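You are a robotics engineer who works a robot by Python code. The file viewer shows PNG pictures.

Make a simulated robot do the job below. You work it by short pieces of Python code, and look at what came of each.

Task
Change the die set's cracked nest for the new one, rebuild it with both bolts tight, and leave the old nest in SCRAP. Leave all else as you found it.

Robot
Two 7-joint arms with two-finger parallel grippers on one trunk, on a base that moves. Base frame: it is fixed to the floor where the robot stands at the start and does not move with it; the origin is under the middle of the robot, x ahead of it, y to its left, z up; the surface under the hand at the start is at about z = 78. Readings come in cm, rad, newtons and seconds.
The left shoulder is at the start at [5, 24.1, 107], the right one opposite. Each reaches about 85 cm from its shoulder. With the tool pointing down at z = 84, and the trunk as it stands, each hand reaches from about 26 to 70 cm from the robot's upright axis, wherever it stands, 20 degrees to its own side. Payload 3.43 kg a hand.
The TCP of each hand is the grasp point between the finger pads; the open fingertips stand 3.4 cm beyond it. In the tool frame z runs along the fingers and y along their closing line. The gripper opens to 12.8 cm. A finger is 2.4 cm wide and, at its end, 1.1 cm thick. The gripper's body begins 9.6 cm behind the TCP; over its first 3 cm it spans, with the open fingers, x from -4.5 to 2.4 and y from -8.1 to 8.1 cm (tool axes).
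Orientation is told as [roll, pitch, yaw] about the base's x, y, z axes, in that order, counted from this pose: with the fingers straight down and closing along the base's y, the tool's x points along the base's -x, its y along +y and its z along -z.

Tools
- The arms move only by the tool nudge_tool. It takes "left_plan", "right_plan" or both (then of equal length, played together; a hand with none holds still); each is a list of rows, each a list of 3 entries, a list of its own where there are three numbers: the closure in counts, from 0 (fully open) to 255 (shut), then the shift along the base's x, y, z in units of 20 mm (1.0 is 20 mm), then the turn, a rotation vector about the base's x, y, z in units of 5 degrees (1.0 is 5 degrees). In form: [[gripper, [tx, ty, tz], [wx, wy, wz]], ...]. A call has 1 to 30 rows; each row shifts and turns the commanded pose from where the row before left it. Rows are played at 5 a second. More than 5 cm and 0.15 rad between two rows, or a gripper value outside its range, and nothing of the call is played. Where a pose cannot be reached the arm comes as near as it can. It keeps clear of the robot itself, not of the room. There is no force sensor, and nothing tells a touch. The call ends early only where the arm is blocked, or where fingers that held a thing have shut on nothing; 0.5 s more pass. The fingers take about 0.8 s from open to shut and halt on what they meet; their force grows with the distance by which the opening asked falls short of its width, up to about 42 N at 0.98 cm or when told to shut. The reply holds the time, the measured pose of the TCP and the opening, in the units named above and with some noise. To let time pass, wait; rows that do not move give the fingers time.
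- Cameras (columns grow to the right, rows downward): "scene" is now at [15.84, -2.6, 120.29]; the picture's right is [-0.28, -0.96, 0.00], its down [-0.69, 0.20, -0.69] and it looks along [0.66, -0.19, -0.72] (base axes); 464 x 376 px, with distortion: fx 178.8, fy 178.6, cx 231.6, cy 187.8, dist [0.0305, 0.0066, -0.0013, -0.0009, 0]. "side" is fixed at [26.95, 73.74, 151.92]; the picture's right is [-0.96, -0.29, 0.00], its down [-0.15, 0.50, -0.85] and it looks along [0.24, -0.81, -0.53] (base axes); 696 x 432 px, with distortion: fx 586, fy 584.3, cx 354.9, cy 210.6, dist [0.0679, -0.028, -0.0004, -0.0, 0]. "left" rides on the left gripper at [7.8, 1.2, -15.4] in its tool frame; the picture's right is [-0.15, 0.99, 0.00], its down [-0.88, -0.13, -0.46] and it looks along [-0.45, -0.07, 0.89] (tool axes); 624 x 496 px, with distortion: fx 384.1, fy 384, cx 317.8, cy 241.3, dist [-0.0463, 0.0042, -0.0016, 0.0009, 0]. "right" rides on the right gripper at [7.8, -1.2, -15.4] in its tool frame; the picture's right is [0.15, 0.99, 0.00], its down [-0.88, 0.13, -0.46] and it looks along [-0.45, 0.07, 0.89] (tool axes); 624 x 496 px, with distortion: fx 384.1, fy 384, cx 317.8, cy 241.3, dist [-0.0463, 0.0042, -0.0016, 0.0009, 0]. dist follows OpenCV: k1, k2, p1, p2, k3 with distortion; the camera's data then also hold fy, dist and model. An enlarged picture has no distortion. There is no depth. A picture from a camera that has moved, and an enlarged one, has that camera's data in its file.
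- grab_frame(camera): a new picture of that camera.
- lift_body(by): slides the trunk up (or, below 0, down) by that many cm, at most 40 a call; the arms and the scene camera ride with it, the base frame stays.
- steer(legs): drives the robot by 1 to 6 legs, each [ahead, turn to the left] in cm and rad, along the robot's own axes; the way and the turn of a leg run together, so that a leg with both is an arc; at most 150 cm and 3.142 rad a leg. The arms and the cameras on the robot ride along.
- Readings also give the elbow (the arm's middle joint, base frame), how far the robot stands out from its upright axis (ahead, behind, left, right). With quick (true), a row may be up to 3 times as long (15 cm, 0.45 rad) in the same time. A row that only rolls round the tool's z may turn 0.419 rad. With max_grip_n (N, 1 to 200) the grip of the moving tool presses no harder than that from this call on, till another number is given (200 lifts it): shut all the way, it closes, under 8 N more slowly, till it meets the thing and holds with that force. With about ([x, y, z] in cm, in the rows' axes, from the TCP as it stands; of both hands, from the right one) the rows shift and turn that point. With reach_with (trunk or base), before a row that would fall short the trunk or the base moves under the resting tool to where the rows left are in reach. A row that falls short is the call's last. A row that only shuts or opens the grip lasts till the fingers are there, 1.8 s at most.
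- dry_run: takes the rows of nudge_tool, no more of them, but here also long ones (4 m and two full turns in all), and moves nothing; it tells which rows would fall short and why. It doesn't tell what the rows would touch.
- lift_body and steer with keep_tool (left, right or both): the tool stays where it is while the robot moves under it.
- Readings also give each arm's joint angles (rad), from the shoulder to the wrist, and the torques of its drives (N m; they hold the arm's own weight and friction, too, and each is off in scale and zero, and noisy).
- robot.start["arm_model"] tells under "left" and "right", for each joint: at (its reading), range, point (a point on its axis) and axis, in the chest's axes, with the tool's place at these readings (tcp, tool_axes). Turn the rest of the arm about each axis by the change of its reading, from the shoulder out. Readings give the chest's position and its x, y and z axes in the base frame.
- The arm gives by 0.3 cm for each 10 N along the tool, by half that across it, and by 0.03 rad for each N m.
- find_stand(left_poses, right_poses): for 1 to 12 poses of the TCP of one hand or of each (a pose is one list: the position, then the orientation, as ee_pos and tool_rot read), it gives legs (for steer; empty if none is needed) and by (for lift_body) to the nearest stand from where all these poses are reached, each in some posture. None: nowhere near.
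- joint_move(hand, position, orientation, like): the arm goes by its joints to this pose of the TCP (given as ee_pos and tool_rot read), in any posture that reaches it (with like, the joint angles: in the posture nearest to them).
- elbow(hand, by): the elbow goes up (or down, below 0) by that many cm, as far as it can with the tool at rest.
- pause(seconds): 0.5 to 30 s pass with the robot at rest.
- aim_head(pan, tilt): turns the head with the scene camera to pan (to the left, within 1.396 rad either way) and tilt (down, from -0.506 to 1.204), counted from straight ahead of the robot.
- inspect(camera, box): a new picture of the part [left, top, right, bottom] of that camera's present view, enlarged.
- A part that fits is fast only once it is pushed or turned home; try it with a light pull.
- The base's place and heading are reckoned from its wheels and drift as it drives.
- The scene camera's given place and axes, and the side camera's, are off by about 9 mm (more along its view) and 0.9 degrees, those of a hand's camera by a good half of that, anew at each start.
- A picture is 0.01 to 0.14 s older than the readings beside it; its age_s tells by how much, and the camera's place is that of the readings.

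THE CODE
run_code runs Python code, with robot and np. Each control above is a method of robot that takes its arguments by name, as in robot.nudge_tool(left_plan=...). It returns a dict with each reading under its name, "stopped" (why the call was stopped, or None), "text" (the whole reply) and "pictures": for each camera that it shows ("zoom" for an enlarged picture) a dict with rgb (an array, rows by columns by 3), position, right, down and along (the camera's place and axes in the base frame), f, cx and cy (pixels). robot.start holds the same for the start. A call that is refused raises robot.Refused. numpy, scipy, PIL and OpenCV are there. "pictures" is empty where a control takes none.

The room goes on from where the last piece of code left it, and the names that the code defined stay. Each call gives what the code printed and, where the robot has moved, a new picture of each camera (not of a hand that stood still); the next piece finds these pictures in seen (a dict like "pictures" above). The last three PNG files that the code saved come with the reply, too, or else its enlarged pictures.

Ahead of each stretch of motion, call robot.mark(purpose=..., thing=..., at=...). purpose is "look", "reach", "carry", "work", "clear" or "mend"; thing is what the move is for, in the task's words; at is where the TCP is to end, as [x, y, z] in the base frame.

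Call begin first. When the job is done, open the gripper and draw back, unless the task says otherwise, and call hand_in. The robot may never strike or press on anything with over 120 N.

Request:
begin()

```text
The code runs in /workdir/runs/start0.
t: 0.0
left_ee_pos: [43.58, 6.4, 96.08]
left_tool_rot: [-0.001, -0.001, 0.0]
left_opening: 12.81
left_joint angles: [1.731, 0.386, -1.372, 1.653, -1.396, 1.813, -1.838]
left_joint torques: [10.93, -0.21, 9.14, -0.5, 0.02, -0.01, -0.02]
left_elbow: [33.9, 33.86, 112.21]
right_ee_pos: [31.71, -19.76, 99.21]
right_tool_rot: [0.002, 0.001, 0.0]
right_opening: 12.77
right_joint angles: [1.635, 0.843, -1.03, 2.196, -1.162, 2.011, -1.684]
right_joint torques: [10.23, -0.21, 5.63, -1.73, 0.02, 0.03, -0.03]
right_elbow: [26.86, -46.11, 109.46]
trunk travel left (down, up): [-24.1, 16.0]
robot x, y, heading: [-0.01, 0.2, -0.005]
stands out: [48.1, 28.0, 40.2, 53.0]
chest position: [0.04, 0.07, 106.93]
chest axes: [[1.0, 0.0, 0.0], [0.0, 1.0, 0.0], [0.0, 0.0, 1.0]]
head pan, tilt: [-0.286, 0.81]
at 0 s; pictures: scene, right, left, side
```

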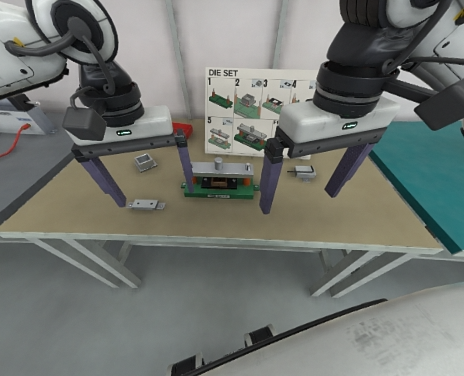

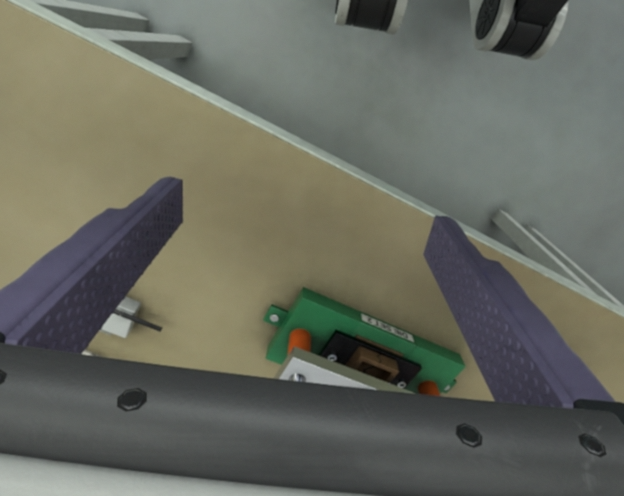

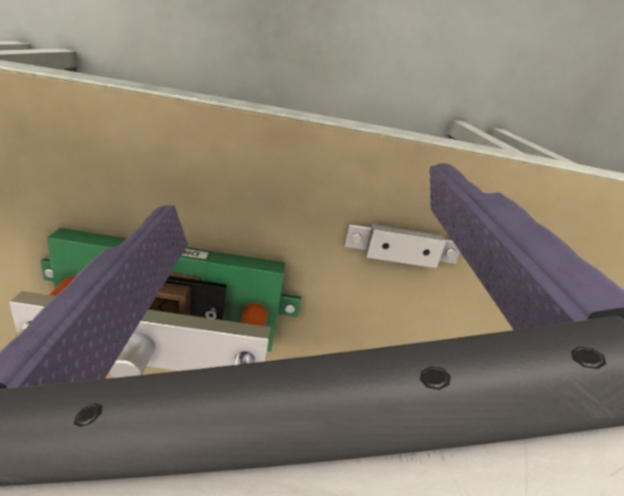

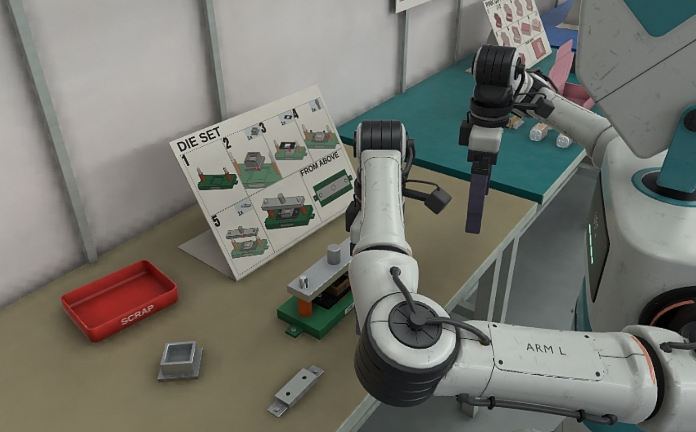

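```python
from PIL import Image
import cv2
def sv(p,name,scale=1):
    im=Image.fromarray(p['rgb'])
    if scale!=1: im=im.resize((int(im.width*scale),int(im.height*scale)),Image.LANCZOS)
    im.save(name)
def insp(cam,box,name):
    r=robot.inspect(camera=cam,box=box)
    p=r['pictures']['zoom']
    sv(p,name)
    return p
z1=insp('side',[165,80,365,285],'a.png')
z2=insp('scene',[200,60,320,165],'b.png')
z3=insp('scene',[175,145,270,210],'c.png')
print({k:(v if k!='rgb' else v.shape) for k,v in z1.items()})
print(robot.start['arm_model'])
```

```text
{'position': array([ 26.95,  73.74, 151.92]), 'right': array([-0.9577, -0.2879,  0.    ]), 'down': array([-0.1514,  0.5038, -0.8504]), 'along': array([ 0.2448, -0.8144, -0.5261]), 'f': 1241.1, 'cx': 536.9, 'cy': 276.2, 'age_s': 0.118, 'rgb': (434, 696, 3)}
{'left': {'at': [1.73224, 0.38485, -1.372, 1.65248, -1.39539, 1.81427, -1.83713], 'range': [[-1.15192, 2.96706], [-0.40143, 2.56563], [-2.56563, 2.56563], [0.03491, 2.51327], [-2.86234, 2.86234], [-2.00713, 2.00713], [-3.00197, 3.00197]], 'point': [[5.0, 17.68, 0.0], [5.0, 24.12, 0.0], [13.51, 27.61, 1.38], [34.02, 33.94, 5.12], [38.35, 25.55, 7.78], [43.57, 6.45, 12.69], [43.57, 6.45, 7.19]], 'axis': [[0.0, -1.0, 0.0], [-0.1607, 0.0, 0.987], [-0.9148, -0.3755, -0.1489], [0.2307, -0.183, -0.9557], [-0.2558, 0.9362, -0.241], [0.9647, 0.2635, -0.0002], [0.0002, 0.0, 1.0]], 'slides': [False, False, False, False, False, False, False], 'tcp': [43.57, 6.45, -10.91], 'tool_axes': [[-1.0, -0.0003, 0.0002], [-0.0003, 1.0, 0.0], [-0.0002, 0.0, -1.0]]}, 'right': {'at': [1.63607, 0.84299, -1.02992, 2.19562, -1.16152, 2.00992, -1.68407], 'range': [[-1.15192, 2.96706], [-0.40143, 2.56563], [-2.56563, 2.56563], [0.03491, 2.51327], [-2.86234, 2.86234], [-2.00713, 2.00713], [-3.00197, 3.00197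]], 'point': [[5.0, -17.67, 0.0], [5.0, -24.11, 0.0], [11.17, -31.06, 0.4], [26.79, -46.12, 2.46], [29.56, -38.03, 7.26], [31.65, -19.68, 15.93], [31.65, -19.68, 10.43]], 'axis': [[0.0, -1.0, 0.0], [0.0653, 0.0, -0.9979], [0.6639, -0.7466, 0.0434], [-0.4396, -0.3426, 0.8303], [0.1024, 0.8993, 0.4252], [-0.9936, 0.1132, -0.0001], [0.0001, 0.0001, -1.0]], 'slides': [False, False, False, False, False, False, False], 'tcp': [31.65, -19.68, -7.67], 'tool_axes': [[-1.0, 0.0001, -0.0001], [0.0001, 1.0, 0.0001], [0.0001, 0.0001, -1.0]]}}
at 0 s; pictures: a.png, b.png, c.png
```

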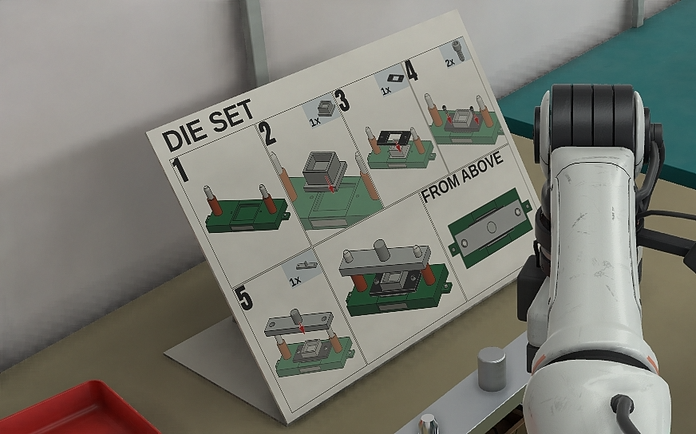

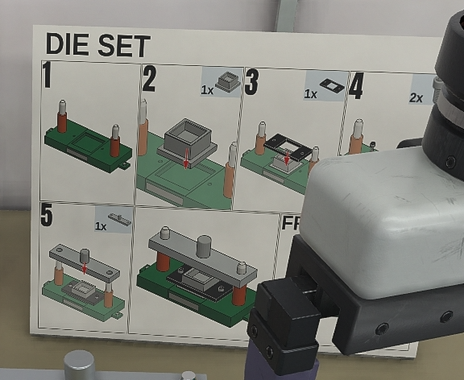

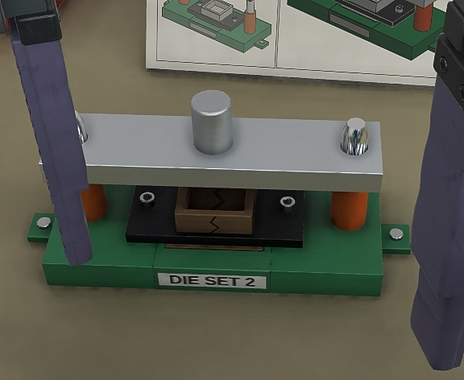

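```python
z1=insp('side',[270,90,345,160],'a.png')
z2=insp('scene',[282,155,325,188],'b.png')
z3=insp('scene',[120,145,180,220],'c.png')
```

```text
at 0 s; pictures: a.png, b.png, c.png
```

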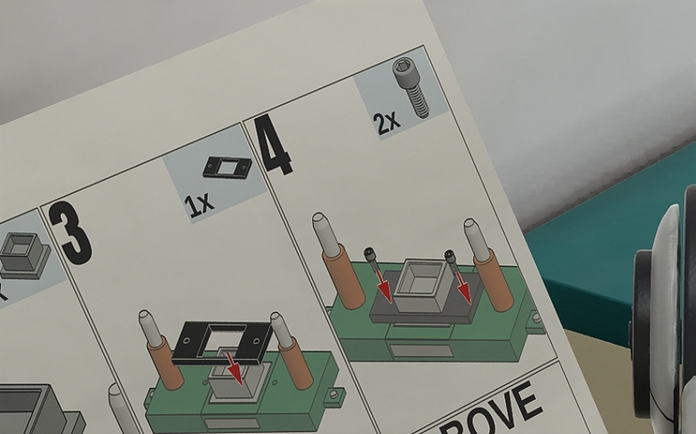

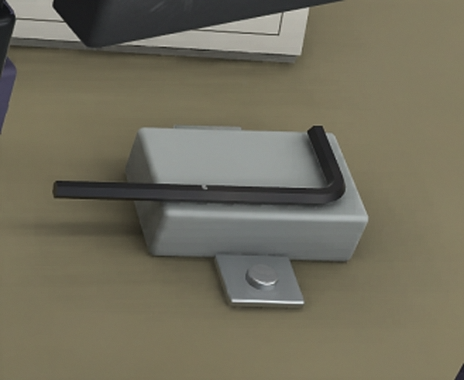

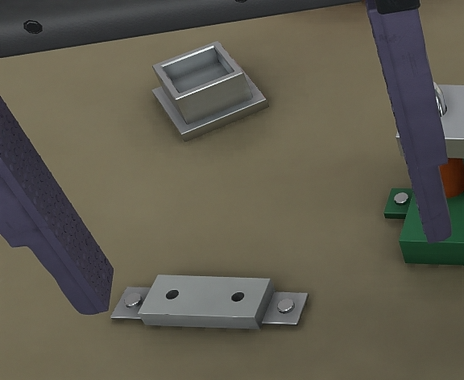

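```python
z1=insp('side',[140,325,230,395],'a.png')
z2=insp('side',[255,350,340,425],'b.png')
z3=insp('side',[265,235,365,345],'c.png')
```

```text
at 0 s; pictures: a.png, b.png, c.png
```

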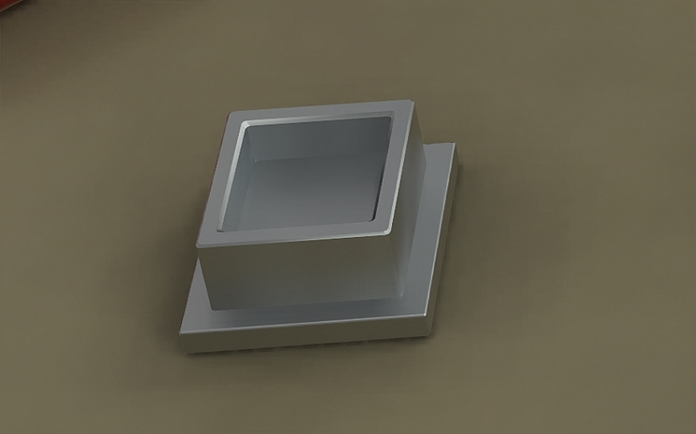

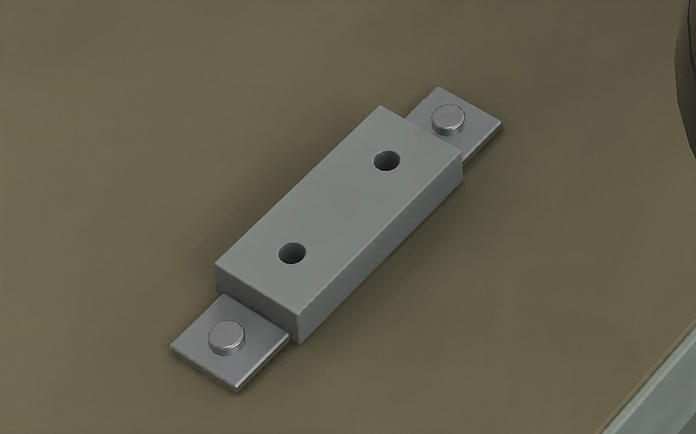

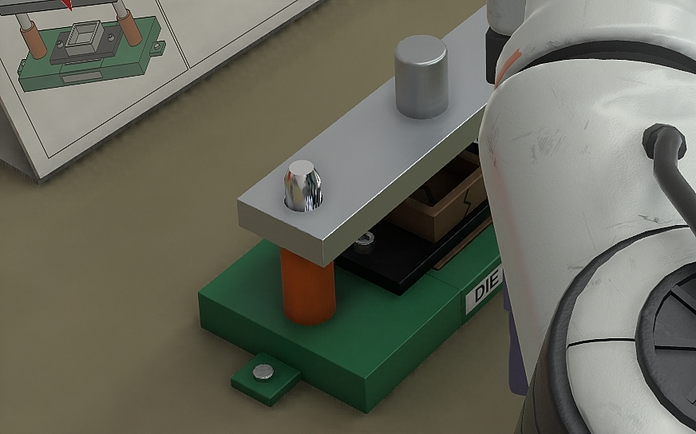

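```python
for k,p in robot.start['pictures'].items():
    print(k,{a:(b if a!='rgb' else b.shape) for a,b in p.items()})
print([k for k in robot.start])
L0a=insp('left',[0,200,320,400],'a.png')
R0a=insp('right',[255,275,475,415],'b.png')
R0b=insp('right',[70,280,180,370],'c.png')
for p in (L0a,R0a,R0b): print({a:(b if a!='rgb' else b.shape) for a,b in p.items()})
```

```text
scene {'position': array([ 15.84,  -2.6 , 120.29]), 'right': array([-0.2817, -0.9595,  0.    ]), 'down': array([-0.6944,  0.2039, -0.6901]), 'along': array([ 0.6621, -0.1944, -0.7237]), 'f': 178.8, 'cx': 231.6, 'cy': 187.8, 'fy': 178.6, 'dist': array([ 0.0305,  0.0066, -0.0013, -0.0009,  0.    ]), 'model': 'radial', 'age_s': 0.103, 'rgb': (376, 464, 3)}
right {'position': array([ 24.04, -20.79, 114.77]), 'right': array([-0.1469,  0.9891,  0.    ]), 'down': array([0.88  , 0.1306, 0.4567]), 'along': array([ 0.4517,  0.0671, -0.8896]), 'f': 384.1, 'cx': 317.8, 'cy': 241.3, 'fy': 384.0, 'dist': array([-0.0463,  0.0042, -0.0016,  0.0009,  0.    ]), 'model': 'radial', 'age_s': 0.122, 'rgb': (496, 624, 3)}
left {'position': array([ 35.67,   7.59, 111.52]), 'right': array([ 0.1455,  0.9894, -0.0015]), 'down': array([ 0.8803, -0.1288,  0.4565]), 'along': array([ 0.4514, -0.0678, -0.8898]), 'f': 384.1, 'cx': 317.8, 'cy': 241.3, 'fy': 384.0, 'dist': array([-0.0463,  0.0042, -0.0016,  0.0009,  0.    ]), 'model': 'radial', 'age_s': 0.098, 'rgb': (496, 624, 3)}
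side {'position': array([ 26.95,  73.74, 151.92]), 'right': array([-0.9577, -0.2879,  0.    ]), 'down': array([-0.1514,  0.5038, -0.8504]), 'along': array([ 0.2448, -0.8144, -0.5261]), 'f': 586.0, 'cx': 354.9, 'cy': 210.6, 'fy': 584.3, 'dist': array([ 0.0679, -0.028 , -0.0004, -0.    ,  0.    ]), 'model': 'radial', 'age_s': 0.118, 'rgb': (432, 696, 3)}
['stopped', 'text', 't', 'left_ee_pos', 'left_tool_rot', 'left_opening', 'left_joint angles', 'left_joint torques', 'left_elbow', 'right_ee_pos', 'right_tool_rot', 'right_opening', 'right_joint angles', 'right_joint torques', 'right_elbow', 'trunk travel left (down, up)', 'robot x, y, heading', 'stands out', 'chest position', 'chest axes', 'head pan, tilt', 'pictures', 'arm_model']
{'position': array([ 35.67,   7.59, 111.52]), 'right': array([ 0.1455,  0.9894, -0.0015]), 'down': array([ 0.8803, -0.1288,  0.4565]), 'along': array([ 0.4514, -0.0678, -0.8898]), 'f': 716.6, 'cx': 619.8, 'cy': 132.4, 'age_s': 0.098, 'rgb': (497, 624, 3)}
{'position': array([ 24.04, -20.79, 114.77]), 'right': array([-0.1469,  0.9891,  0.    ]), 'down': array([0.88  , 0.1306, 0.4567]), 'along': array([ 0.4517,  0.0671, -0.8896]), 'f': 1071.9, 'cx': 177.5, 'cy': -46.0, 'age_s': 0.122, 'rgb': (497, 624, 3)}
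{'position': array([ 24.04, -20.79, 114.77]), 'right': array([-0.1469,  0.9891,  0.    ]), 'down': array([0.88  , 0.1306, 0.4567]), 'along': array([ 0.4517,  0.0671, -0.8896]), 'f': 2037.5, 'cx': 1356.1, 'cy': -207.3, 'age_s': 0.122, 'rgb': (497, 624, 3)}
at 0 s; pictures: a.png, b.png, c.png
```

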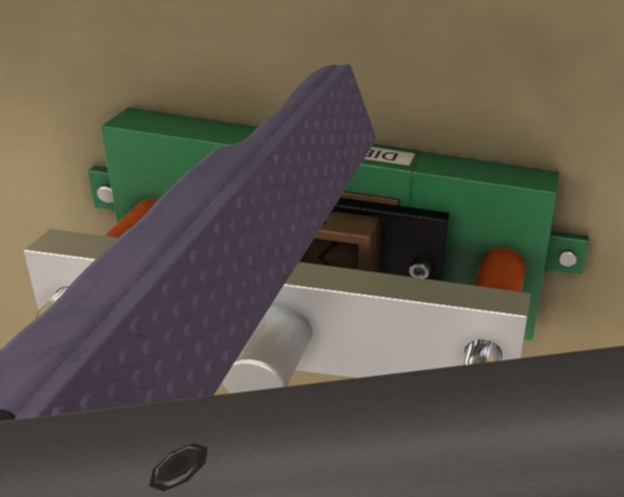

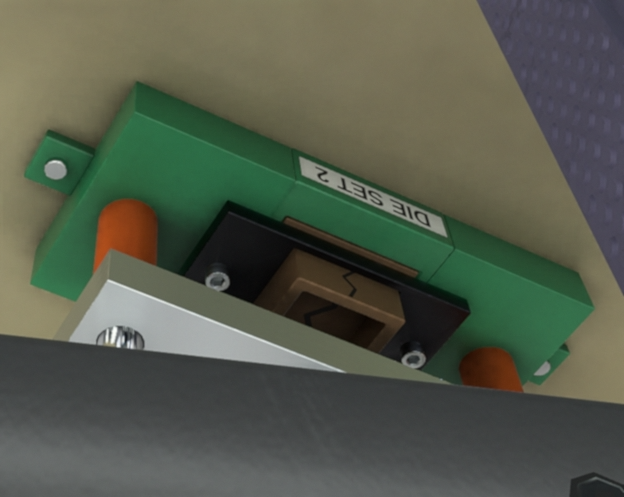

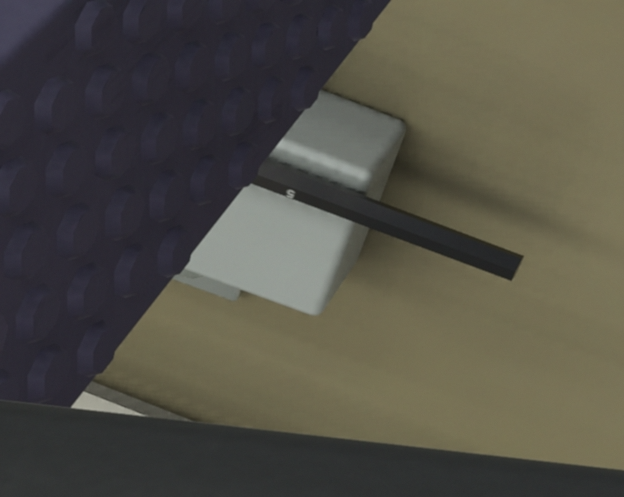

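```python
P={}
P['L0a']=L0a;P['R0a']=R0a;P['R0b']=R0b
for k in ('L0a',): P[k]['cam']='left'
for k in ('R0a','R0b'): P[k]['cam']='right'
def insp(cam,box,name,save=True):
    r=robot.inspect(camera=cam,box=[int(round(b)) for b in box])
    p=r['pictures']['zoom']; p['cam']=cam
    P[name]=p
    if save: sv(p,name+'.png')
    return p
def ray(p,uv):
    u,v=uv
    if 'dist' in p:
        K=np.array([[p['f'],0,p['cx']],[0,p['fy'],p['cy']],[0,0,1]])
        x,y=cv2.undistortPoints(np.array([[[u,v]]],float),K,np.array(p['dist'],float))[0,0]
    else:
        x,y=(u-p['cx'])/p['f'],(v-p['cy'])/p['f']
    d=x*p['right']+y*p['down']+p['along']
    return np.array(p['position'],float),d/np.linalg.norm(d)
def onz(p,uv,z):
    o,d=ray(p,uv); return o+d*(z-o[2])/d[2]
def tri(obs):
    A=np.zeros((3,3));b=np.zeros(3);rs=[]
    for p,uv in obs:
        o,d=ray(P[p] if isinstance(p,str) else p,uv);M=np.eye(3)-np.outer(d,d);A+=M;b+=M@o;rs.append((o,M))
    x=np.linalg.solve(A,b)
    return x.round(2),[round(float(np.linalg.norm(M@(x-o))),2) for o,M in rs]
insp('scene',[178,152,224,204],'S0a')
insp('scene',[215,152,265,204],'S0b')
insp('left',[335,205,470,290],'L0b')
r=robot.inspect(camera='left',box=[335,205,470,290]); print(r['text'])
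```

```text
4.58 times; it has an f, cx and cy of its own
at 0 s; pictures: S0a.png, S0b.png, L0b.png
```

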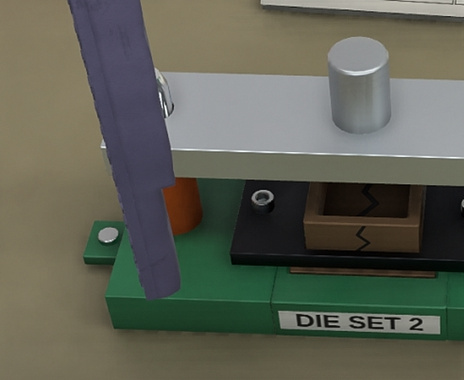

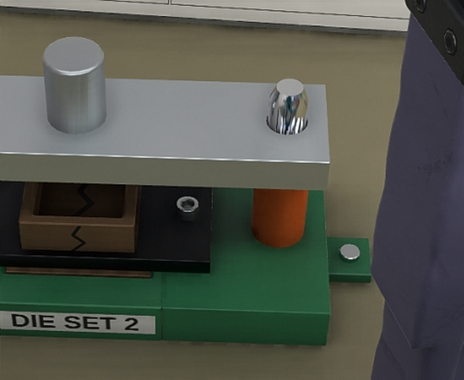

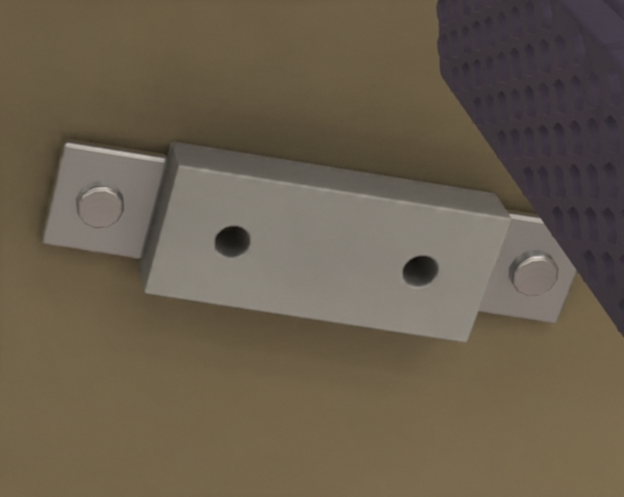

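```python
insp('side',[265,235,365,345],'D0a',False)
insp('side',[255,350,340,425],'D0b',False)
insp('side',[140,325,230,395],'D0c',False)
insp('scene',[120,145,180,220],'S0c',False)
insp('scene',[282,155,325,188],'S0d',False)
insp('side',[50,250,190,350],'D0d')
insp('scene',[130,150,164,176],'S0e')
F={
'tabL':[('S0a',(107.5,234.5)),('L0a',(568,259)),('D0a',(262.5,371.5))],
'tabR':[('S0b',(349.5,251.5)),('L0a',(106,194)),('R0a',(55.5,169.5))],
'boltL':[('S0a',(262,197.5)),('L0a',(419.5,271.5)),('R0a',(414,358.5)),('D0a',(363.5,238))],
'boltR':[('S0b',(187.5,204)),('R0a',(217.5,281.5))],
'baseFLtop':[('S0a',(106.5,297)),('L0a',(555.5,192)),('R0a',(594,306)),('D0a',(364,377))],
'baseFLbot':[('S0a',(113,328)),('L0a',(558,171.5)),('R0a',(579,272)),('D0a',(365,413.5))],
'baseFRtop':[('S0b',(329.5,314)),('L0a',(104,124)),('R0a',(134.5,112))],
'baseFRbot':[('S0b',(327,345)),('L0a',(128,108.5)),('R0a',(138,81))],
'knobtop':[('S0a',(358.5,54.5)),('D0a',(420.5,49.5))],
'topFRtop':[('S0b',(329,162.5)),('L0a',(25,250)),('R0a',(106,280))],
'topFLtop':[('L0a',(527,316)),('D0a',(322,240))],
'holeR':[('L0b',(232.5,241)),('D0b',(386,160)),('S0c',(237.5,297))],
'holeL':[('L0b',(420.5,270.5)),('D0b',(291.5,253)),('S0c',(171.5,294))],
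'hscrewR':[('L0b',(99.5,207.5)),('D0b',(448,117)),('S0c',(285,304))],
'hscrewL':[('L0b',(536,275)),('D0b',(226,334.5)),('S0c',(133,299))],
}
for k,o in F.items(): print(k,*tri(o))
```

```text
tabL [60.68  0.84 77.61] [0.25, 0.04, 0.26]
tabR [ 51.45 -21.39  80.14] [0.51, 0.21, 0.52]
boltL [57.78 -5.85 81.43] [0.4, 0.51, 0.88, 0.65]
boltR [ 54.58 -14.6   82.01] [0.5, 0.5]
baseFLtop [55.11  1.61 79.93] [0.59, 0.48, 0.95, 0.57]
baseFLbot [55.13  1.67 77.85] [0.53, 0.56, 0.95, 0.64]
baseFRtop [ 47.31 -18.69  81.32] [0.4, 0.27, 0.55]
baseFRbot [ 47.28 -18.69  79.43] [0.38, 0.19, 0.45]
knobtop [ 56.49 -10.56  88.68] [0.08, 0.08]
topFRtop [ 49.8  -19.1   87.48] [0.62, 0.2, 0.58]
topFLtop [ 5.773e+01 -7.000e-02  8.533e+01] [0.19, 0.19]
holeR [54.5  11.27 77.93] [0.42, 0.16, 0.57]
holeL [55.79 15.15 77.97] [0.53, 0.18, 0.67]
hscrewR [53.63  8.65 77.3 ] [0.36, 0.21, 0.56]
hscrewL [56.67 17.72 77.33] [0.63, 0.17, 0.76]
at 0 s; pictures: D0d.png, S0e.png
```

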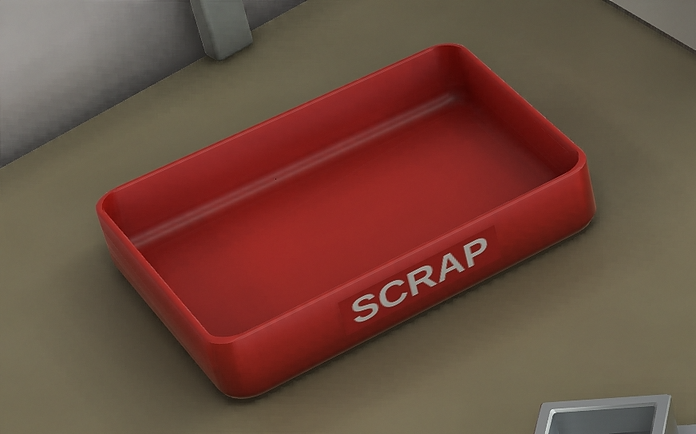

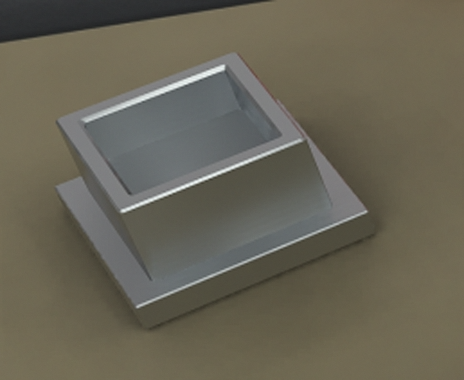

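```python
from scipy.optimize import least_squares
from scipy.spatial.transform import Rotation as Rot
F.update({
'nTa':[('D0c',(391,234)),('S0e',(122,211))],
'nTb':[('D0c',(414,100)),('S0e',(305,139))],
'nTc':[('D0c',(231,112)),('S0e',(235,52))],
'nTd':[('D0c',(196,246)),('S0e',(55,120))],
'nFa':[('D0c',(427,315)),('S0e',(135,307))],
'nFb':[('D0c',(456,143)),('S0e',(369,210))],
'nFd':[('D0c',(178,334)),('S0e',(54,187))],
'nBa':[('D0c',(429,335)),('S0e',(145,329))],
'hTFL':[('L0b',(510,217)),('D0b',(298,314)),('S0c',(139,313))],
'hTFR':[('L0b',(179,165)),('D0b',(461,152)),('S0c',(255,317))],
'hTBL':[('L0b',(467,341)),('D0b',(215,263)),('S0c',(158,275))],
'hTBR':[('L0b',(144,292)),('D0b',(380,105)),('S0c',(271,279))],
})
def camR(p): return np.stack([p['right'],p['down'],p['along']],1)
CAL={c:np.zeros(6) for c in ('scene','side','left','right')}
def campose(p,cal=None,extra=None):
    c=(CAL if cal is None else cal)[p['cam']]
    if extra is None: extra=p.get('extra')
    if extra is not None: c=c+extra
    R0=p.get('R0')
    if R0 is None:
        R0=p['R0']=Rot.from_matrix(camR(p)).as_matrix()
    return np.array(p['position'])+R0@c[:3], R0@Rot.from_rotvec(c[3:]).as_matrix()
def normxy(p,uv):
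    u,v=uv
    if 'dist' in p:
        K=np.array([[p['f'],0,p['cx']],[0,p['fy'],p['cy']],[0,0,1]])
        return cv2.undistortPoints(np.array([[[u,v]]],float),K,np.array(p['dist'],float))[0,0]
    return np.array([(u-p['cx'])/p['f'],(v-p['cy'])/p['f']])
def ray(p,uv):
    if isinstance(p,str): p=P[p]
    o,R=campose(p); d=R@np.r_[normxy(p,uv),1]; return o,d/np.linalg.norm(d)
def proj(p,X):
    if isinstance(p,str): p=P[p]
    o,R=campose(p); X=np.atleast_2d(np.array(X,float)); c=(X-o)@R
    if 'dist' in p:
        K=np.array([[p['f'],0,p['cx']],[0,p['fy'],p['cy']],[0,0,1]])
        return cv2.projectPoints(c,np.zeros(3),np.zeros(3),K,np.array(p['dist'],float))[0][:,0].squeeze()
    return np.c_[c[:,0]/c[:,2]*p['f']+p['cx'],c[:,1]/c[:,2]*p['f']+p['cy']].squeeze()
LEVEL=[['tabL','tabR'],['boltL','boltR'],['baseFLtop','baseFRtop'],['baseFLbot','baseFRbot','nBa'],['topFRtop','topFLtop'],['holeR','holeL','hTFL','hTFR','hTBL','hTBR'],['hscrewR','hscrewL'],['nTa','nTb','nTc','nTd'],['nFa','nFb','nFd']]
PLUMB=[['baseFLtop','baseFLbot'],['baseFRtop','baseFRbot'],['nFa','nBa']]
X={}
def BA(verbose=True,extra_res=None):
    cams=list(CAL); names=list(F)
    x0=np.concatenate([CAL[c] for c in cams]+[X[n] if n in X else tri(F[n])[0] for n in names])
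    nx={(n,i):normxy(P[p],uv) for n in names for i,(p,uv) in enumerate(F[n])}
    def res(x,det=False):
        cal={c:x[6*i:6*i+6] for i,c in enumerate(cams)}
        pts={n:x[24+3*i:27+3*i] for i,n in enumerate(names)}
        r=[];cp={};d={}
        for c in cams:
            s=(0.55,0.009) if c in('scene','side') else (0.3,0.005)
            r+=list(cal[c][:3]/(s[0]*np.array([1,1,1.4])))+list(cal[c][3:]/s[1])
        for n in names:
            for i,(pn,uv) in enumerate(F[n]):
                p=P[pn]
                if pn not in cp: cp[pn]=campose(p,cal)
                o,R=cp[pn]; c=(pts[n]-o)@R
                e=(c[:2]/c[2]-nx[n,i]); sig=np.hypot(1.0/p['f'],0.0004)
                r+=list(e/sig); d.setdefault(n,[]).append((pn,(e*p['f']).round(1).tolist()))
        for g in LEVEL:
            for n in g[1:]: r.append((pts[n][2]-pts[g[0]][2])/0.02)
        for a,b in PLUMB: r+=list((pts[a][:2]-pts[b][:2])/0.02)
        if extra_res: r+=list(extra_res(cal,pts))
        return (cal,pts,d) if det else np.array(r)
    s=least_squares(res,x0,loss='soft_l1',f_scale=2,x_scale='jac')
    cal,pts,d=res(s.x,True); CAL.update(cal); X.update(pts)
    if verbose:
        print('cost',s.cost)
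        for c in cams: print(c,cal[c][:3].round(2),np.degrees(cal[c][3:]).round(2))
        for n in names: print(n,pts[n].round(2),d[n])
BA()
```

```text
cost 22.939453893900264
scene [ 0.01 -0.53 -2.45] [-0.27 -0.1  -0.26]
side [ 0.3  -0.29  0.32] [0.35 0.1  0.04]
left [0.1  0.33 0.5 ] [-0.05  0.19  0.33]
right [ 0.1  -0.4   0.16] [ 0.21 -0.11 -0.3 ]
tabL [59.67  1.34 79.43] [('S0a', [-0.1, -0.3]), ('L0a', [0.2, -0.1]), ('D0a', [0.3, -0.3])]
tabR [ 51.91 -21.63  79.43] [('S0b', [0.8, 0.3]), ('L0a', [0.6, -0.0]), ('R0a', [0.1, 0.3])]
boltL [57.3  -5.73 82.1 ] [('S0a', [0.3, -0.2]), ('L0a', [-0.3, -0.5]), ('R0a', [0.3, 0.2]), ('D0a', [-0.5, 0.4])]
boltR [ 54.34 -14.58  82.09] [('S0b', [-0.0, -0.3]), ('R0a', [0.1, -0.2])]
baseFLtop [54.63  1.7  80.63] [('S0a', [-0.9, -0.2]), ('L0a', [-0.0, 0.3]), ('R0a', [0.1, 0.0]), ('D0a', [0.6, 1.9])]
baseFLbot [54.62  1.71 78.61] [('S0a', [1.2, -0.5]), ('L0a', [0.6, 0.4]), ('R0a', [-0.3, -0.1]), ('D0a', [1.0, -0.8])]
baseFRtop [ 47.68 -18.88  80.63] [('S0b', [-0.2, 0.4]), ('L0a', [-1.0, 1.4]), ('R0a', [0.3, -0.9])]
baseFRbot [ 47.68 -18.88  78.61] [('S0b', [-1.7, -0.1]), ('L0a', [0.4, -1.2]), ('R0a', [-1.3, 0.5])]
knobtop [ 55.79 -10.19  90.19] [('S0a', [0.0, -0.0]), ('D0a', [0.0, 0.0])]
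topFRtop [ 50.21 -19.25  87.01] [('S0b', [0.8, -0.4]), ('L0a', [0.1, -0.0]), ('R0a', [0.6, 0.1])]
topFLtop [56.83  0.48 87.01] [('L0a', [-0.3, -0.1]), ('D0a', [-0.4, 0.6])]
holeR [53.73 11.5  79.63] [('L0b', [-0.0, -0.1]), ('D0b', [-0.1, 0.9]), ('S0c', [0.4, -0.4])]
holeL [55.01 15.27 79.63] [('L0b', [0.2, 0.0]), ('D0b', [-0.1, 0.2]), ('S0c', [0.8, 0.2])]
hscrewR [52.88  8.93 79.01] [('L0b', [0.3, -0.2]), ('D0b', [-0.7, -0.5]), ('S0c', [0.6, 0.5])]
hscrewL [55.85 17.81 79.01] [('L0b', [-0.2, 0.3]), ('D0b', [0.5, 0.1]), ('S0c', [-0.5, 0.1])]
nTa [71.35 15.27 81.72] [('D0c', [-0.3, -2.8]), ('S0e', [-0.8, 0.7])]
nTb [73.2  10.8  81.71] [('D0c', [0.2, -0.2]), ('S0e', [-0.2, -0.1])]
nTc [77.71 12.67 81.72] [('D0c', [-0.8, 0.6]), ('S0e', [0.6, 0.7])]
nTd [75.9  17.2  81.72] [('D0c', [0.2, 0.6]), ('S0e', [0.1, -0.4])]
nFa [70.43 15.71 79.35] [('D0c', [-0.8, 0.4]), ('S0e', [-0.0, 0.2])]
nFb [72.84  9.85 79.36] [('D0c', [-0.7, -0.9]), ('S0e', [-0.0, 0.8])]
nFd [76.29 18.13 79.35] [('D0c', [0.4, 0.0]), ('S0e', [-0.2, -0.5])]
nBa [70.44 15.72 78.61] [('D0c', [1.0, 0.5]), ('S0e', [0.2, -0.5])]
hTFL [54.05 17.09 79.62] [('L0b', [0.1, 0.5]), ('D0b', [1.0, -0.5]), ('S0c', [-0.5, 0.3])]
hTFR [51.87 10.56 79.62] [('L0b', [-0.1, 0.1]), ('D0b', [-0.0, -1.0]), ('S0c', [-0.8, 0.4])]
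hTBL [56.84 16.19 79.63] [('L0b', [-0.2, -0.3]), ('D0b', [-0.5, 0.6]), ('S0c', [0.2, -0.3])]
hTBR [54.64  9.61 79.62] [('L0b', [-0.1, -0.4]), ('D0b', [-0.4, -0.2]), ('S0c', [-0.3, -0.4])]
at 0 s; pictures: none, as the robot has not moved
```

```python
np.set_printoptions(suppress=True,precision=3,linewidth=150)
zt=78.6
C=np.array([55.8,-10.15,zt]); yaw=-0.3257
U=np.array([np.cos(yaw),np.sin(yaw),0]);V=np.array([-np.sin(yaw),np.cos(yaw),0]);Z=np.array([0,0,1.])
def loc(x): d=np.array(x)-C; return np.array([d@U,d@V,d[2]]).round(2)
for k in ('scene','side','left','right'):
    P['st_'+k]=robot.start['pictures'][k]; P['st_'+k]['cam']=k
print('tray bottom',[ (onz('D0d',uv,zt).round(1),loc(onz('D0d',uv,zt))) for uv in [(235,400),(594,222)]])
for h in (2.5,3,3.5):
  print('tray top',h,[ (onz('D0d',uv,zt+h).round(1)) for uv in [(222,343),(587,160),(450,43),(97,205)]])
print('edge',[loc(onz('st_scene',uv,zt)) for uv in [(2,233),(230,241),(442,249)]])
print('sheet',[loc(onz('st_scene',uv,zt)) for uv in [(205,153),(310,159)]])
print('rest bottom',[(onz('S0d',uv,zt).round(2),loc(onz('S0d',uv,zt))) for uv in [(153,256),(350,262)]])
print('key end',tri([('S0d',(54,189)),('R0b',(517,268))]))
print('rest corner',tri([('S0d',(139,128)),('R0b',(318,315))]),tri([('S0d',(153,256)),('R0b',(406,122))]))
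print('robot',loc([0,0,0]),'nest',loc((X['nTa']+X['nTc'])/2),'holder',loc(X['holeR']),loc(X['holeL']))
insp('right',[110,295,180,345],'R0c')
insp('scene',[286,160,320,184],'S0f')
insp('side',[222,122,290,190],'D0e')
```

```text
tray bottom [(array([92. , 13.4, 78.6]), array([26.77, 33.85,  0.  ])), (array([83.9, -0.6, 78.6]), array([23.6 , 18.08,  0.  ]))]
tray top 2.5 [array([92.3, 12.8, 81.1]), array([84.5, -1.7, 81.1]), array([95.3, -7.5, 81.1]), array([103.1,   7.1,  81.1])]
tray top 3 [array([91.9, 13.2, 81.6]), array([84.1, -1.1, 81.6]), array([94.8, -7. , 81.6]), array([102.5,   7.5,  81.6])]
tray top 3.5 [array([91.4, 13.7, 82.1]), array([83.7, -0.6, 82.1]), array([94.3, -6.4, 82.1]), array([102. ,   8. ,  82.1])]
edge [array([-19.13,  54.47,   0.  ]), array([-19.47,  -4.37,   0.  ]), array([-18.6 , -56.51,   0.  ])]
sheet [array([18.98,  7.89,  0.  ]), array([ 16.84, -34.19,   0.  ])]
rest bottom [(array([ 52.82, -37.23,  78.6 ]), array([  5.84, -26.61,   0.  ])), (array([ 50.8 , -43.26,  78.6 ]), array([  5.85, -32.97,   0.  ]))]
key end (array([ 54.7 , -34.15,  80.61]), [0.04, 0.04])
rest corner (array([ 56.93, -38.57,  80.35]), [0.04, 0.04]) (array([ 52.69, -37.11,  78.74]), [0.01, 0.01])
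robot [-56.11  -8.24 -78.6 ] nest [10.03 28.85  3.12] holder [-8.89 19.85  1.03] [-8.89 23.83  1.03]
at 0 s; pictures: R0c.png, S0f.png, D0e.png
```

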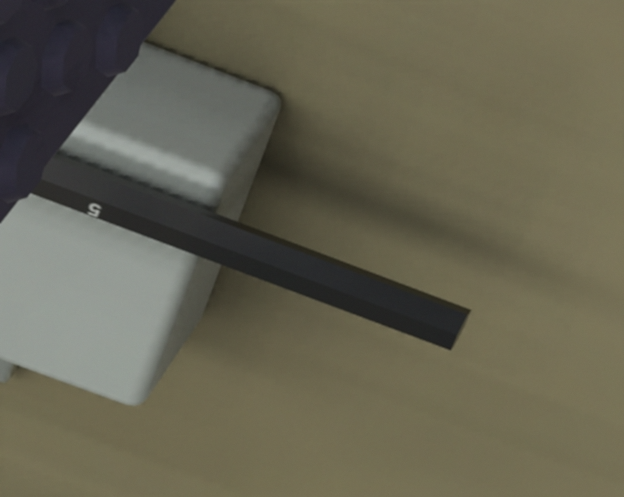

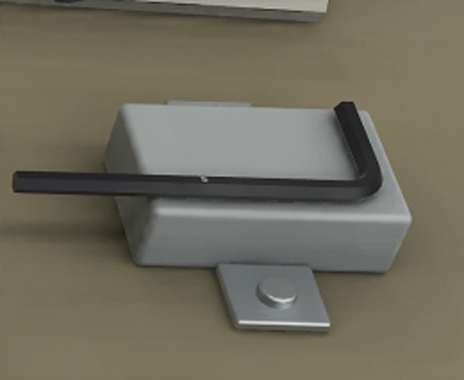

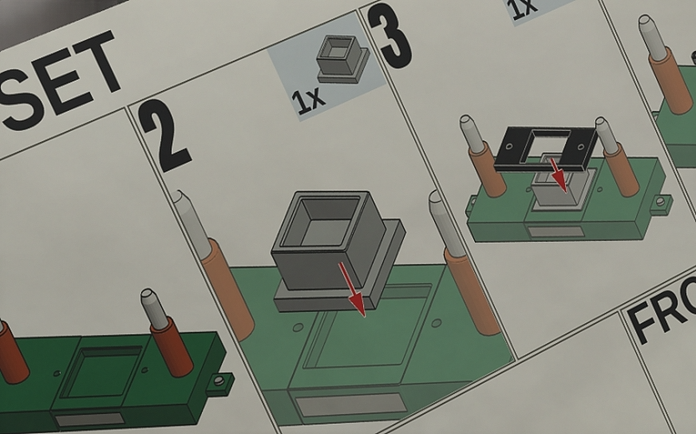

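```python
for uv in [(14,181),(374,187),(345,105)]:
    x=onz('S0f',uv,80.6); print(x.round(2),loc(x))
print('wheels',onz('st_right',(370,28),8),onz('st_right',(520,55),8))
def W(u,v,z): return C+u*U+v*V+z*Z
def pose(u,v,z,y=yaw): return list(map(float,W(u,v,z).round(2)))+[0,0,float(y)]
Lp=[pose(0,0,13,yaw+np.pi/2),pose(0,-4.7,6.5),pose(0,4.7,6.5),pose(10,28.85,5),pose(-8.9,20,5),pose(29,23,6)]
Rp=[pose(0,-4.7,6.5),pose(0,4.7,6.5),pose(6.5,-24,5)]
r=robot.find_stand(left_poses=Lp,right_poses=Rp); print(r['text'])
r=robot.find_stand(left_poses=Lp[:-1],right_poses=Rp); print(r['text'])
insp('side',[440,130,696,432],'t1')
sv(P['st_scene'],'t2.png',2)
```

```text
[ 54.77 -34.19  80.6 ] [  6.72 -23.1    2.  ]
[ 52.03 -42.91  80.6 ] [  6.91 -32.25   2.  ]
[ 55.09 -44.06  80.6 ] [ 10.18 -32.35   2.  ]
wheels [17.503 -9.223  8.   ] [17.276 29.591  8.   ]
legs: [[0.0, 0.321], [23.72, 0.0], [0.0, -0.845]]
by: 10.0
legs: [[22.5, 0.0], [0.0, -0.262]]
by: 0.0
at 0 s; pictures: scene, side, t1.png, t2.png
```

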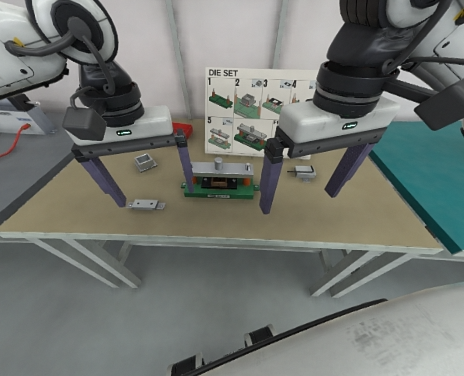

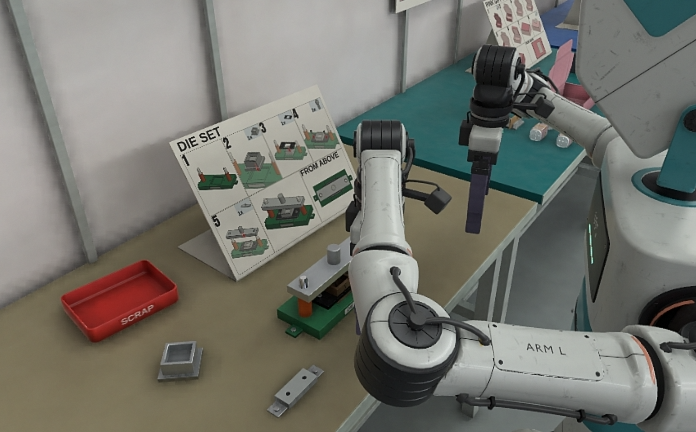

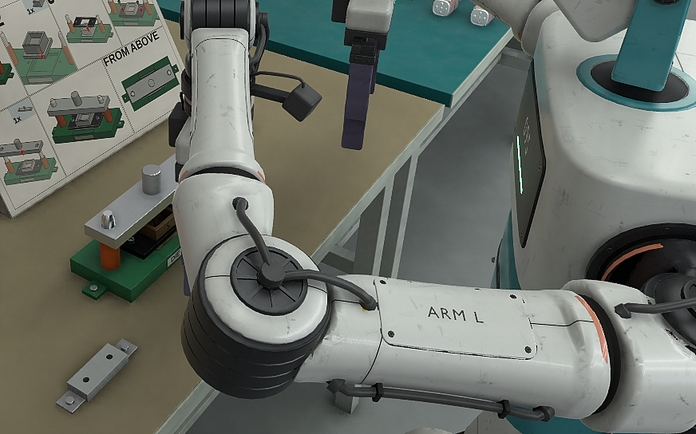

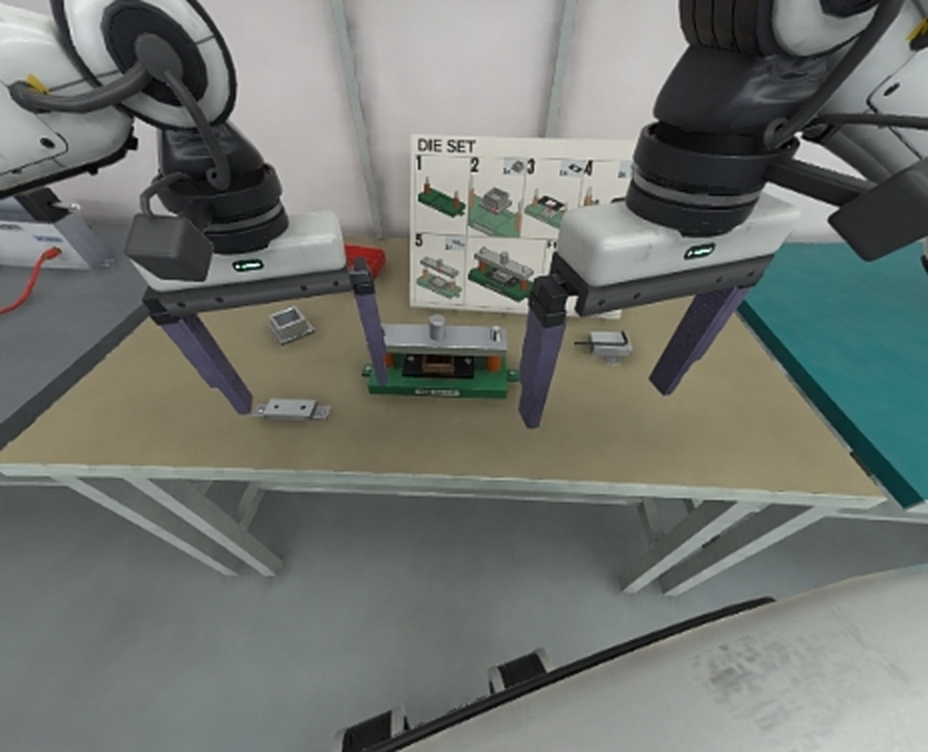

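```python
AM=robot.start['arm_model']
RD=np.diag([-1.,1,-1])
def rpy2R(rpy): return Rot.from_euler('xyz',rpy).as_matrix()@RD
def R2rpy(R): return Rot.from_matrix(R@RD).as_euler('xyz')
def rv(v): return Rot.from_rotvec(np.array(v,float)).as_matrix()
def FK(h,q,allp=False):
    m=AM[h];R=np.eye(3);t=np.zeros(3);pts=[];axs=[]
    for i in range(7):
        a=np.array(m['axis'][i]);a/=np.linalg.norm(a);p=np.array(m['point'][i])
        pts.append(R@p+t);axs.append(R@a)
        Ri=rv(a*(q[i]-m['at'][i])); t=R@(p-Ri@p)+t; R=R@Ri
    T=np.array(m['tool_axes']).T
    if allp: return R@np.array(m['tcp'])+t,R@T,np.array(pts),np.array(axs)
    return R@np.array(m['tcp'])+t,R@T
def IK(h,p,R,chest,cyaw,q0=None):
    Rc=rv([0,0,cyaw]);pc=Rc.T@(p-chest);Rt=Rc.T@R
    rg=np.array(AM[h]['range']);best=None
    for q7 in (-2,0,2):
        q=np.array([1.2,0.6,-0.9,1.5,-1.0,1.4,q7]) if q0 is None else np.array(q0)
        qq=q.copy()
        def f(q):
            a,b=FK(h,q);return np.r_[a-pc,20*Rot.from_matrix(b@Rt.T).as_rotvec(),0.05*(q-qq)[:6]]
        s=least_squares(f,np.clip(q,rg[:,0]+.01,rg[:,1]-.01),bounds=(rg[:,0],rg[:,1]))
        if best is None or s.cost<best.cost: best=s
    return best.x.round(2),round(float(np.linalg.norm(best.fun[:6])),2)
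def Rdown(deg): return rv([0,0,yaw+np.radians(deg)])@RD
def Rxz(x,z):
    z=np.array(z,float);z/=np.linalg.norm(z);x=np.array(x,float);x=x-z*(x@z);x/=np.linalg.norm(x);return np.stack([x,np.cross(z,x),z],1)
def D(u,v,z): return u*U+v*V+z*Z
for cz in (107,114):
    ch=W(-39.5,-5.4,0);ch[2]=cz;print('chest',ch)
    T=[('right','knob',W(0,0,12.3),Rdown(0)),('right','knob up',W(0,0,17.5),Rdown(0)),('right','knob90',W(0,0,17.5),Rdown(-90)),('right','plate down',W(-8,-28,5.3),Rdown(-90)),
    ('left','key',W(5.7,-22.8,3.9),Rxz(D(-.287,-.819,.497),D(.41,-.574,-.709))),
    ('right','bL',W(0,4.7,8.5),Rdown(180)),('right','bR',W(0,-4.7,8.5),Rdown(180)),
    ('left','bL',W(0,4.7,6.4),Rdown(120)),('left','bR',W(0,-4.7,6.4),Rdown(120)),
    ('left','hold',W(-8.9,19.9,4.6),Rdown(120)),('left','nest',W(10,28.85,4.6),Rdown(0)),('left','scrap',W(29,22,5),rv(-V*.26)@Rdown(0))]
    for h,n,p,R in T: print(h,n,*IK(h,p,R,ch,yaw))
```

```text
chest [ 16.649  -2.627 107.   ]
right knob [ 1.63  0.06 -1.4   1.57 -1.51  1.75 -1.62] 0.0
right knob up [ 1.72  0.04 -1.34  1.51 -1.43  1.82 -1.64] 0.0
right knob90 [ 1.72  0.04 -1.34  1.51 -1.43  1.82 -0.06] 0.0
right plate down [ 1.19  1.05 -1.13  2.37 -1.63  1.78 -0.3 ] 0.0
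left key [ 1.17  0.12 -1.42  1.75 -2.43  1.1  -0.09] 0.0
right bL [ 1.59 -0.08 -1.47  1.43 -1.57  1.67  1.51] 0.0
right bR [ 1.53  0.21 -1.41  1.73 -1.59  1.73  1.51] 0.0
left bL [ 1.41  0.55 -1.34  1.96 -1.64  1.76  0.34] 0.0
left bR [ 1.48  0.26 -1.43  1.77 -1.63  1.71  0.45] 0.0
left hold [ 1.12  1.17 -1.09  2.41 -1.64  1.74  0.14] 0.0
left nest [ 1.31  0.98 -1.21  1.59 -1.72  1.72 -2.57] 0.0
left scrap [ 1.5   0.46 -1.42  0.82 -1.79  1.37 -2.78] 0.0
chest [ 16.649  -2.627 114.   ]
right knob [ 1.5   0.07 -1.48  1.6  -1.64  1.66 -1.62] 0.0
right knob up [ 1.6   0.06 -1.42  1.58 -1.54  1.72 -1.62] 0.0
right knob90 [ 1.6   0.06 -1.42  1.58 -1.54  1.72 -0.05] 0.0
right plate down [ 1.04  1.06 -1.25  2.35 -1.86  1.64 -0.34] 0.0
left key [ 1.    0.12 -1.45  1.67 -2.57  1.   -0.14] 0.0
right bL [ 1.46 -0.08 -1.55  1.43 -1.68  1.58  1.51] 0.0
right bR [ 1.41  0.22 -1.5   1.73 -1.72  1.63  1.5 ] 0.0
left bL [ 1.29  0.56 -1.42  1.95 -1.8   1.65  0.31] 0.0
left bR [ 1.36  0.27 -1.51  1.76 -1.77  1.61  0.43] 0.0
left hold [ 0.98  1.17 -1.22  2.37 -1.87  1.59  0.11] 0.0
left nest [ 1.19  0.97 -1.26  1.56 -1.78  1.56 -2.58] 0.0
left scrap [ 1.39  0.43 -1.44  0.77 -1.81  1.25 -2.79] 0.0
at 0 s; pictures: none, as the robot has not moved
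```

```python
for k in P: P[k]['pre']=True
robot.mark(purpose='reach',thing='die set top plate',at=[60.0,-10.5,96.1])
r=robot.steer(legs=[[16.8,-0.325]]); print(r['text'])
r=robot.aim_head(pan=0.1,tilt=0.95); print(r['text'])
S=r
```

```text
t: 1.7
left_ee_pos: [59.39, -9.97, 95.99]
left_tool_rot: [0.0, -0.002, -0.316]
left_opening: 12.81
left_joint angles: [1.731, 0.386, -1.372, 1.653, -1.396, 1.815, -1.838]
left_joint torques: [10.73, 0.22, 9.28, -0.38, 0.02, 0.0, -0.02]
left_elbow: [58.83, 19.26, 112.02]
right_ee_pos: [39.99, -31.12, 99.4]
right_tool_rot: [-0.001, 0.0, -0.317]
right_opening: 12.77
right_joint angles: [1.637, 0.843, -1.03, 2.196, -1.161, 2.011, -1.682]
right_joint torques: [10.56, -0.72, 5.74, -1.79, 0.02, 0.08, -0.04]
right_elbow: [27.16, -54.69, 109.39]
trunk travel left (down, up): [-24.1, 16.0]
robot x, y, heading: [15.99, -2.2, -0.32]
stands out: [48.1, 28.0, 40.1, 53.0]
chest position: [16.15, -2.52, 106.96]
chest axes: [[0.9504, -0.311, -0.0003], [0.311, 0.9504, 0.0002], [0.0002, -0.0003, 1.0]]
head pan, tilt: [-0.286, 0.81]
t: 2.9
left_ee_pos: [59.44, -9.98, 96.01]
left_tool_rot: [0.0, -0.002, -0.316]
left_opening: 12.81
left_joint angles: [1.731, 0.386, -1.372, 1.653, -1.396, 1.815, -1.838]
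left_joint torques: [11.01, -0.11, 9.17, -0.5, 0.04, 0.03, -0.02]
left_elbow: [59.02, 19.0, 112.2]
right_ee_pos: [40.03, -31.12, 99.42]
right_tool_rot: [-0.001, 0.0, -0.317]
right_opening: 12.77
right_joint angles: [1.637, 0.843, -1.03, 2.196, -1.161, 2.011, -1.682]
right_joint torques: [10.2, -0.15, 5.64, -1.75, 0.04, 0.06, -0.02]
right_elbow: [27.01, -54.85, 109.57]
trunk travel left (down, up): [-24.1, 16.0]
robot x, y, heading: [15.99, -2.61, -0.317]
stands out: [48.1, 28.0, 40.2, 53.0]
chest position: [16.2, -2.51, 106.96]
chest axes: [[0.9503, -0.3114, 0.0], [0.3114, 0.9503, 0.0], [0.0, 0.0, 1.0]]
head pan, tilt: [0.098, 0.949]
at 3 s; pictures: scene, right, left, side
```

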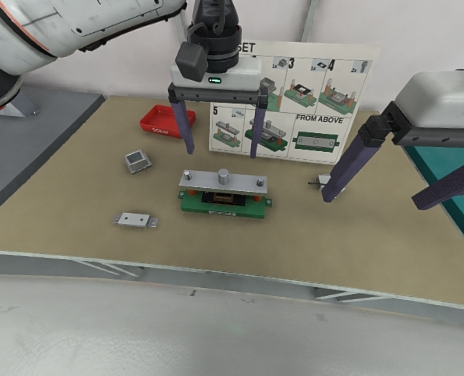

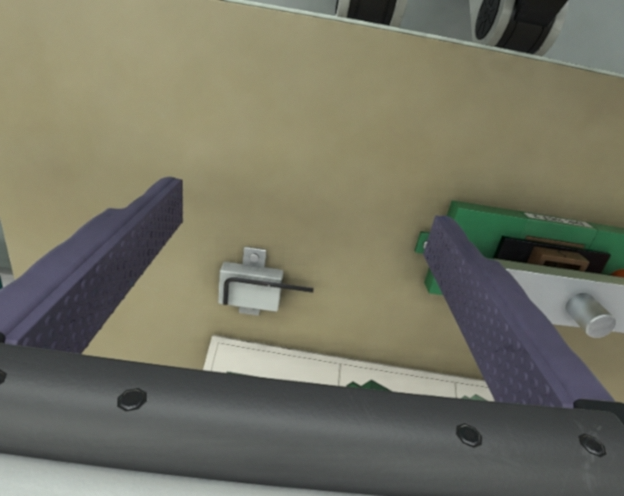

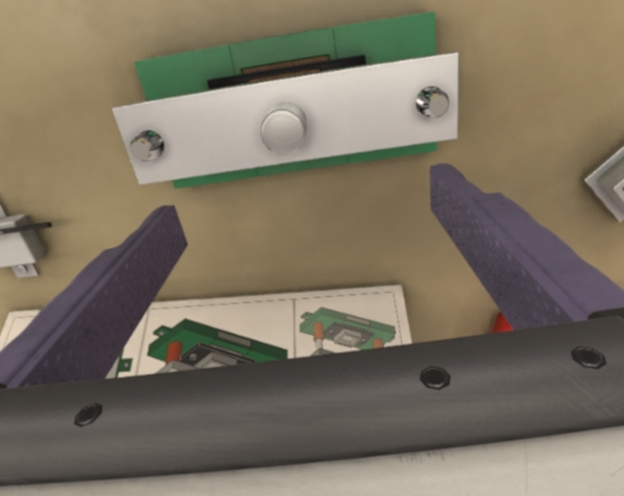

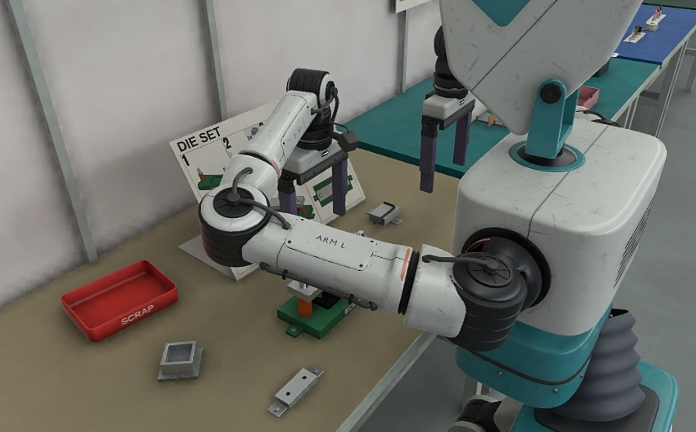

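```python
for i in range(3):
    r=robot.grab_frame(camera='left'); p=r['pictures']['left']; print(r['text'][:200],p['position'],p['along'],p['right'],list(r))
print(seen['left']['position'],seen['left']['along'])
insp('left',[100,30,310,200],'L1a')
insp('left',[255,0,470,170],'L1b')
insp('right',[205,235,325,325],'R1a');
```

```text
taken [ 52.41  -6.35 111.52] [ 0.407 -0.202 -0.891] [0.446 0.895 0.001] ['stopped', 'text', 'taken', 'pictures']
taken [ 52.41  -6.35 111.52] [ 0.407 -0.202 -0.891] [0.446 0.895 0.001] ['stopped', 'text', 'taken', 'pictures']
taken [ 52.41  -6.35 111.52] [ 0.407 -0.202 -0.891] [0.446 0.895 0.001] ['stopped', 'text', 'taken', 'pictures']
[ 52.41  -6.35 111.52] [ 0.407 -0.202 -0.891]
at 3 s; pictures: L1a.png, L1b.png, R1a.png
```

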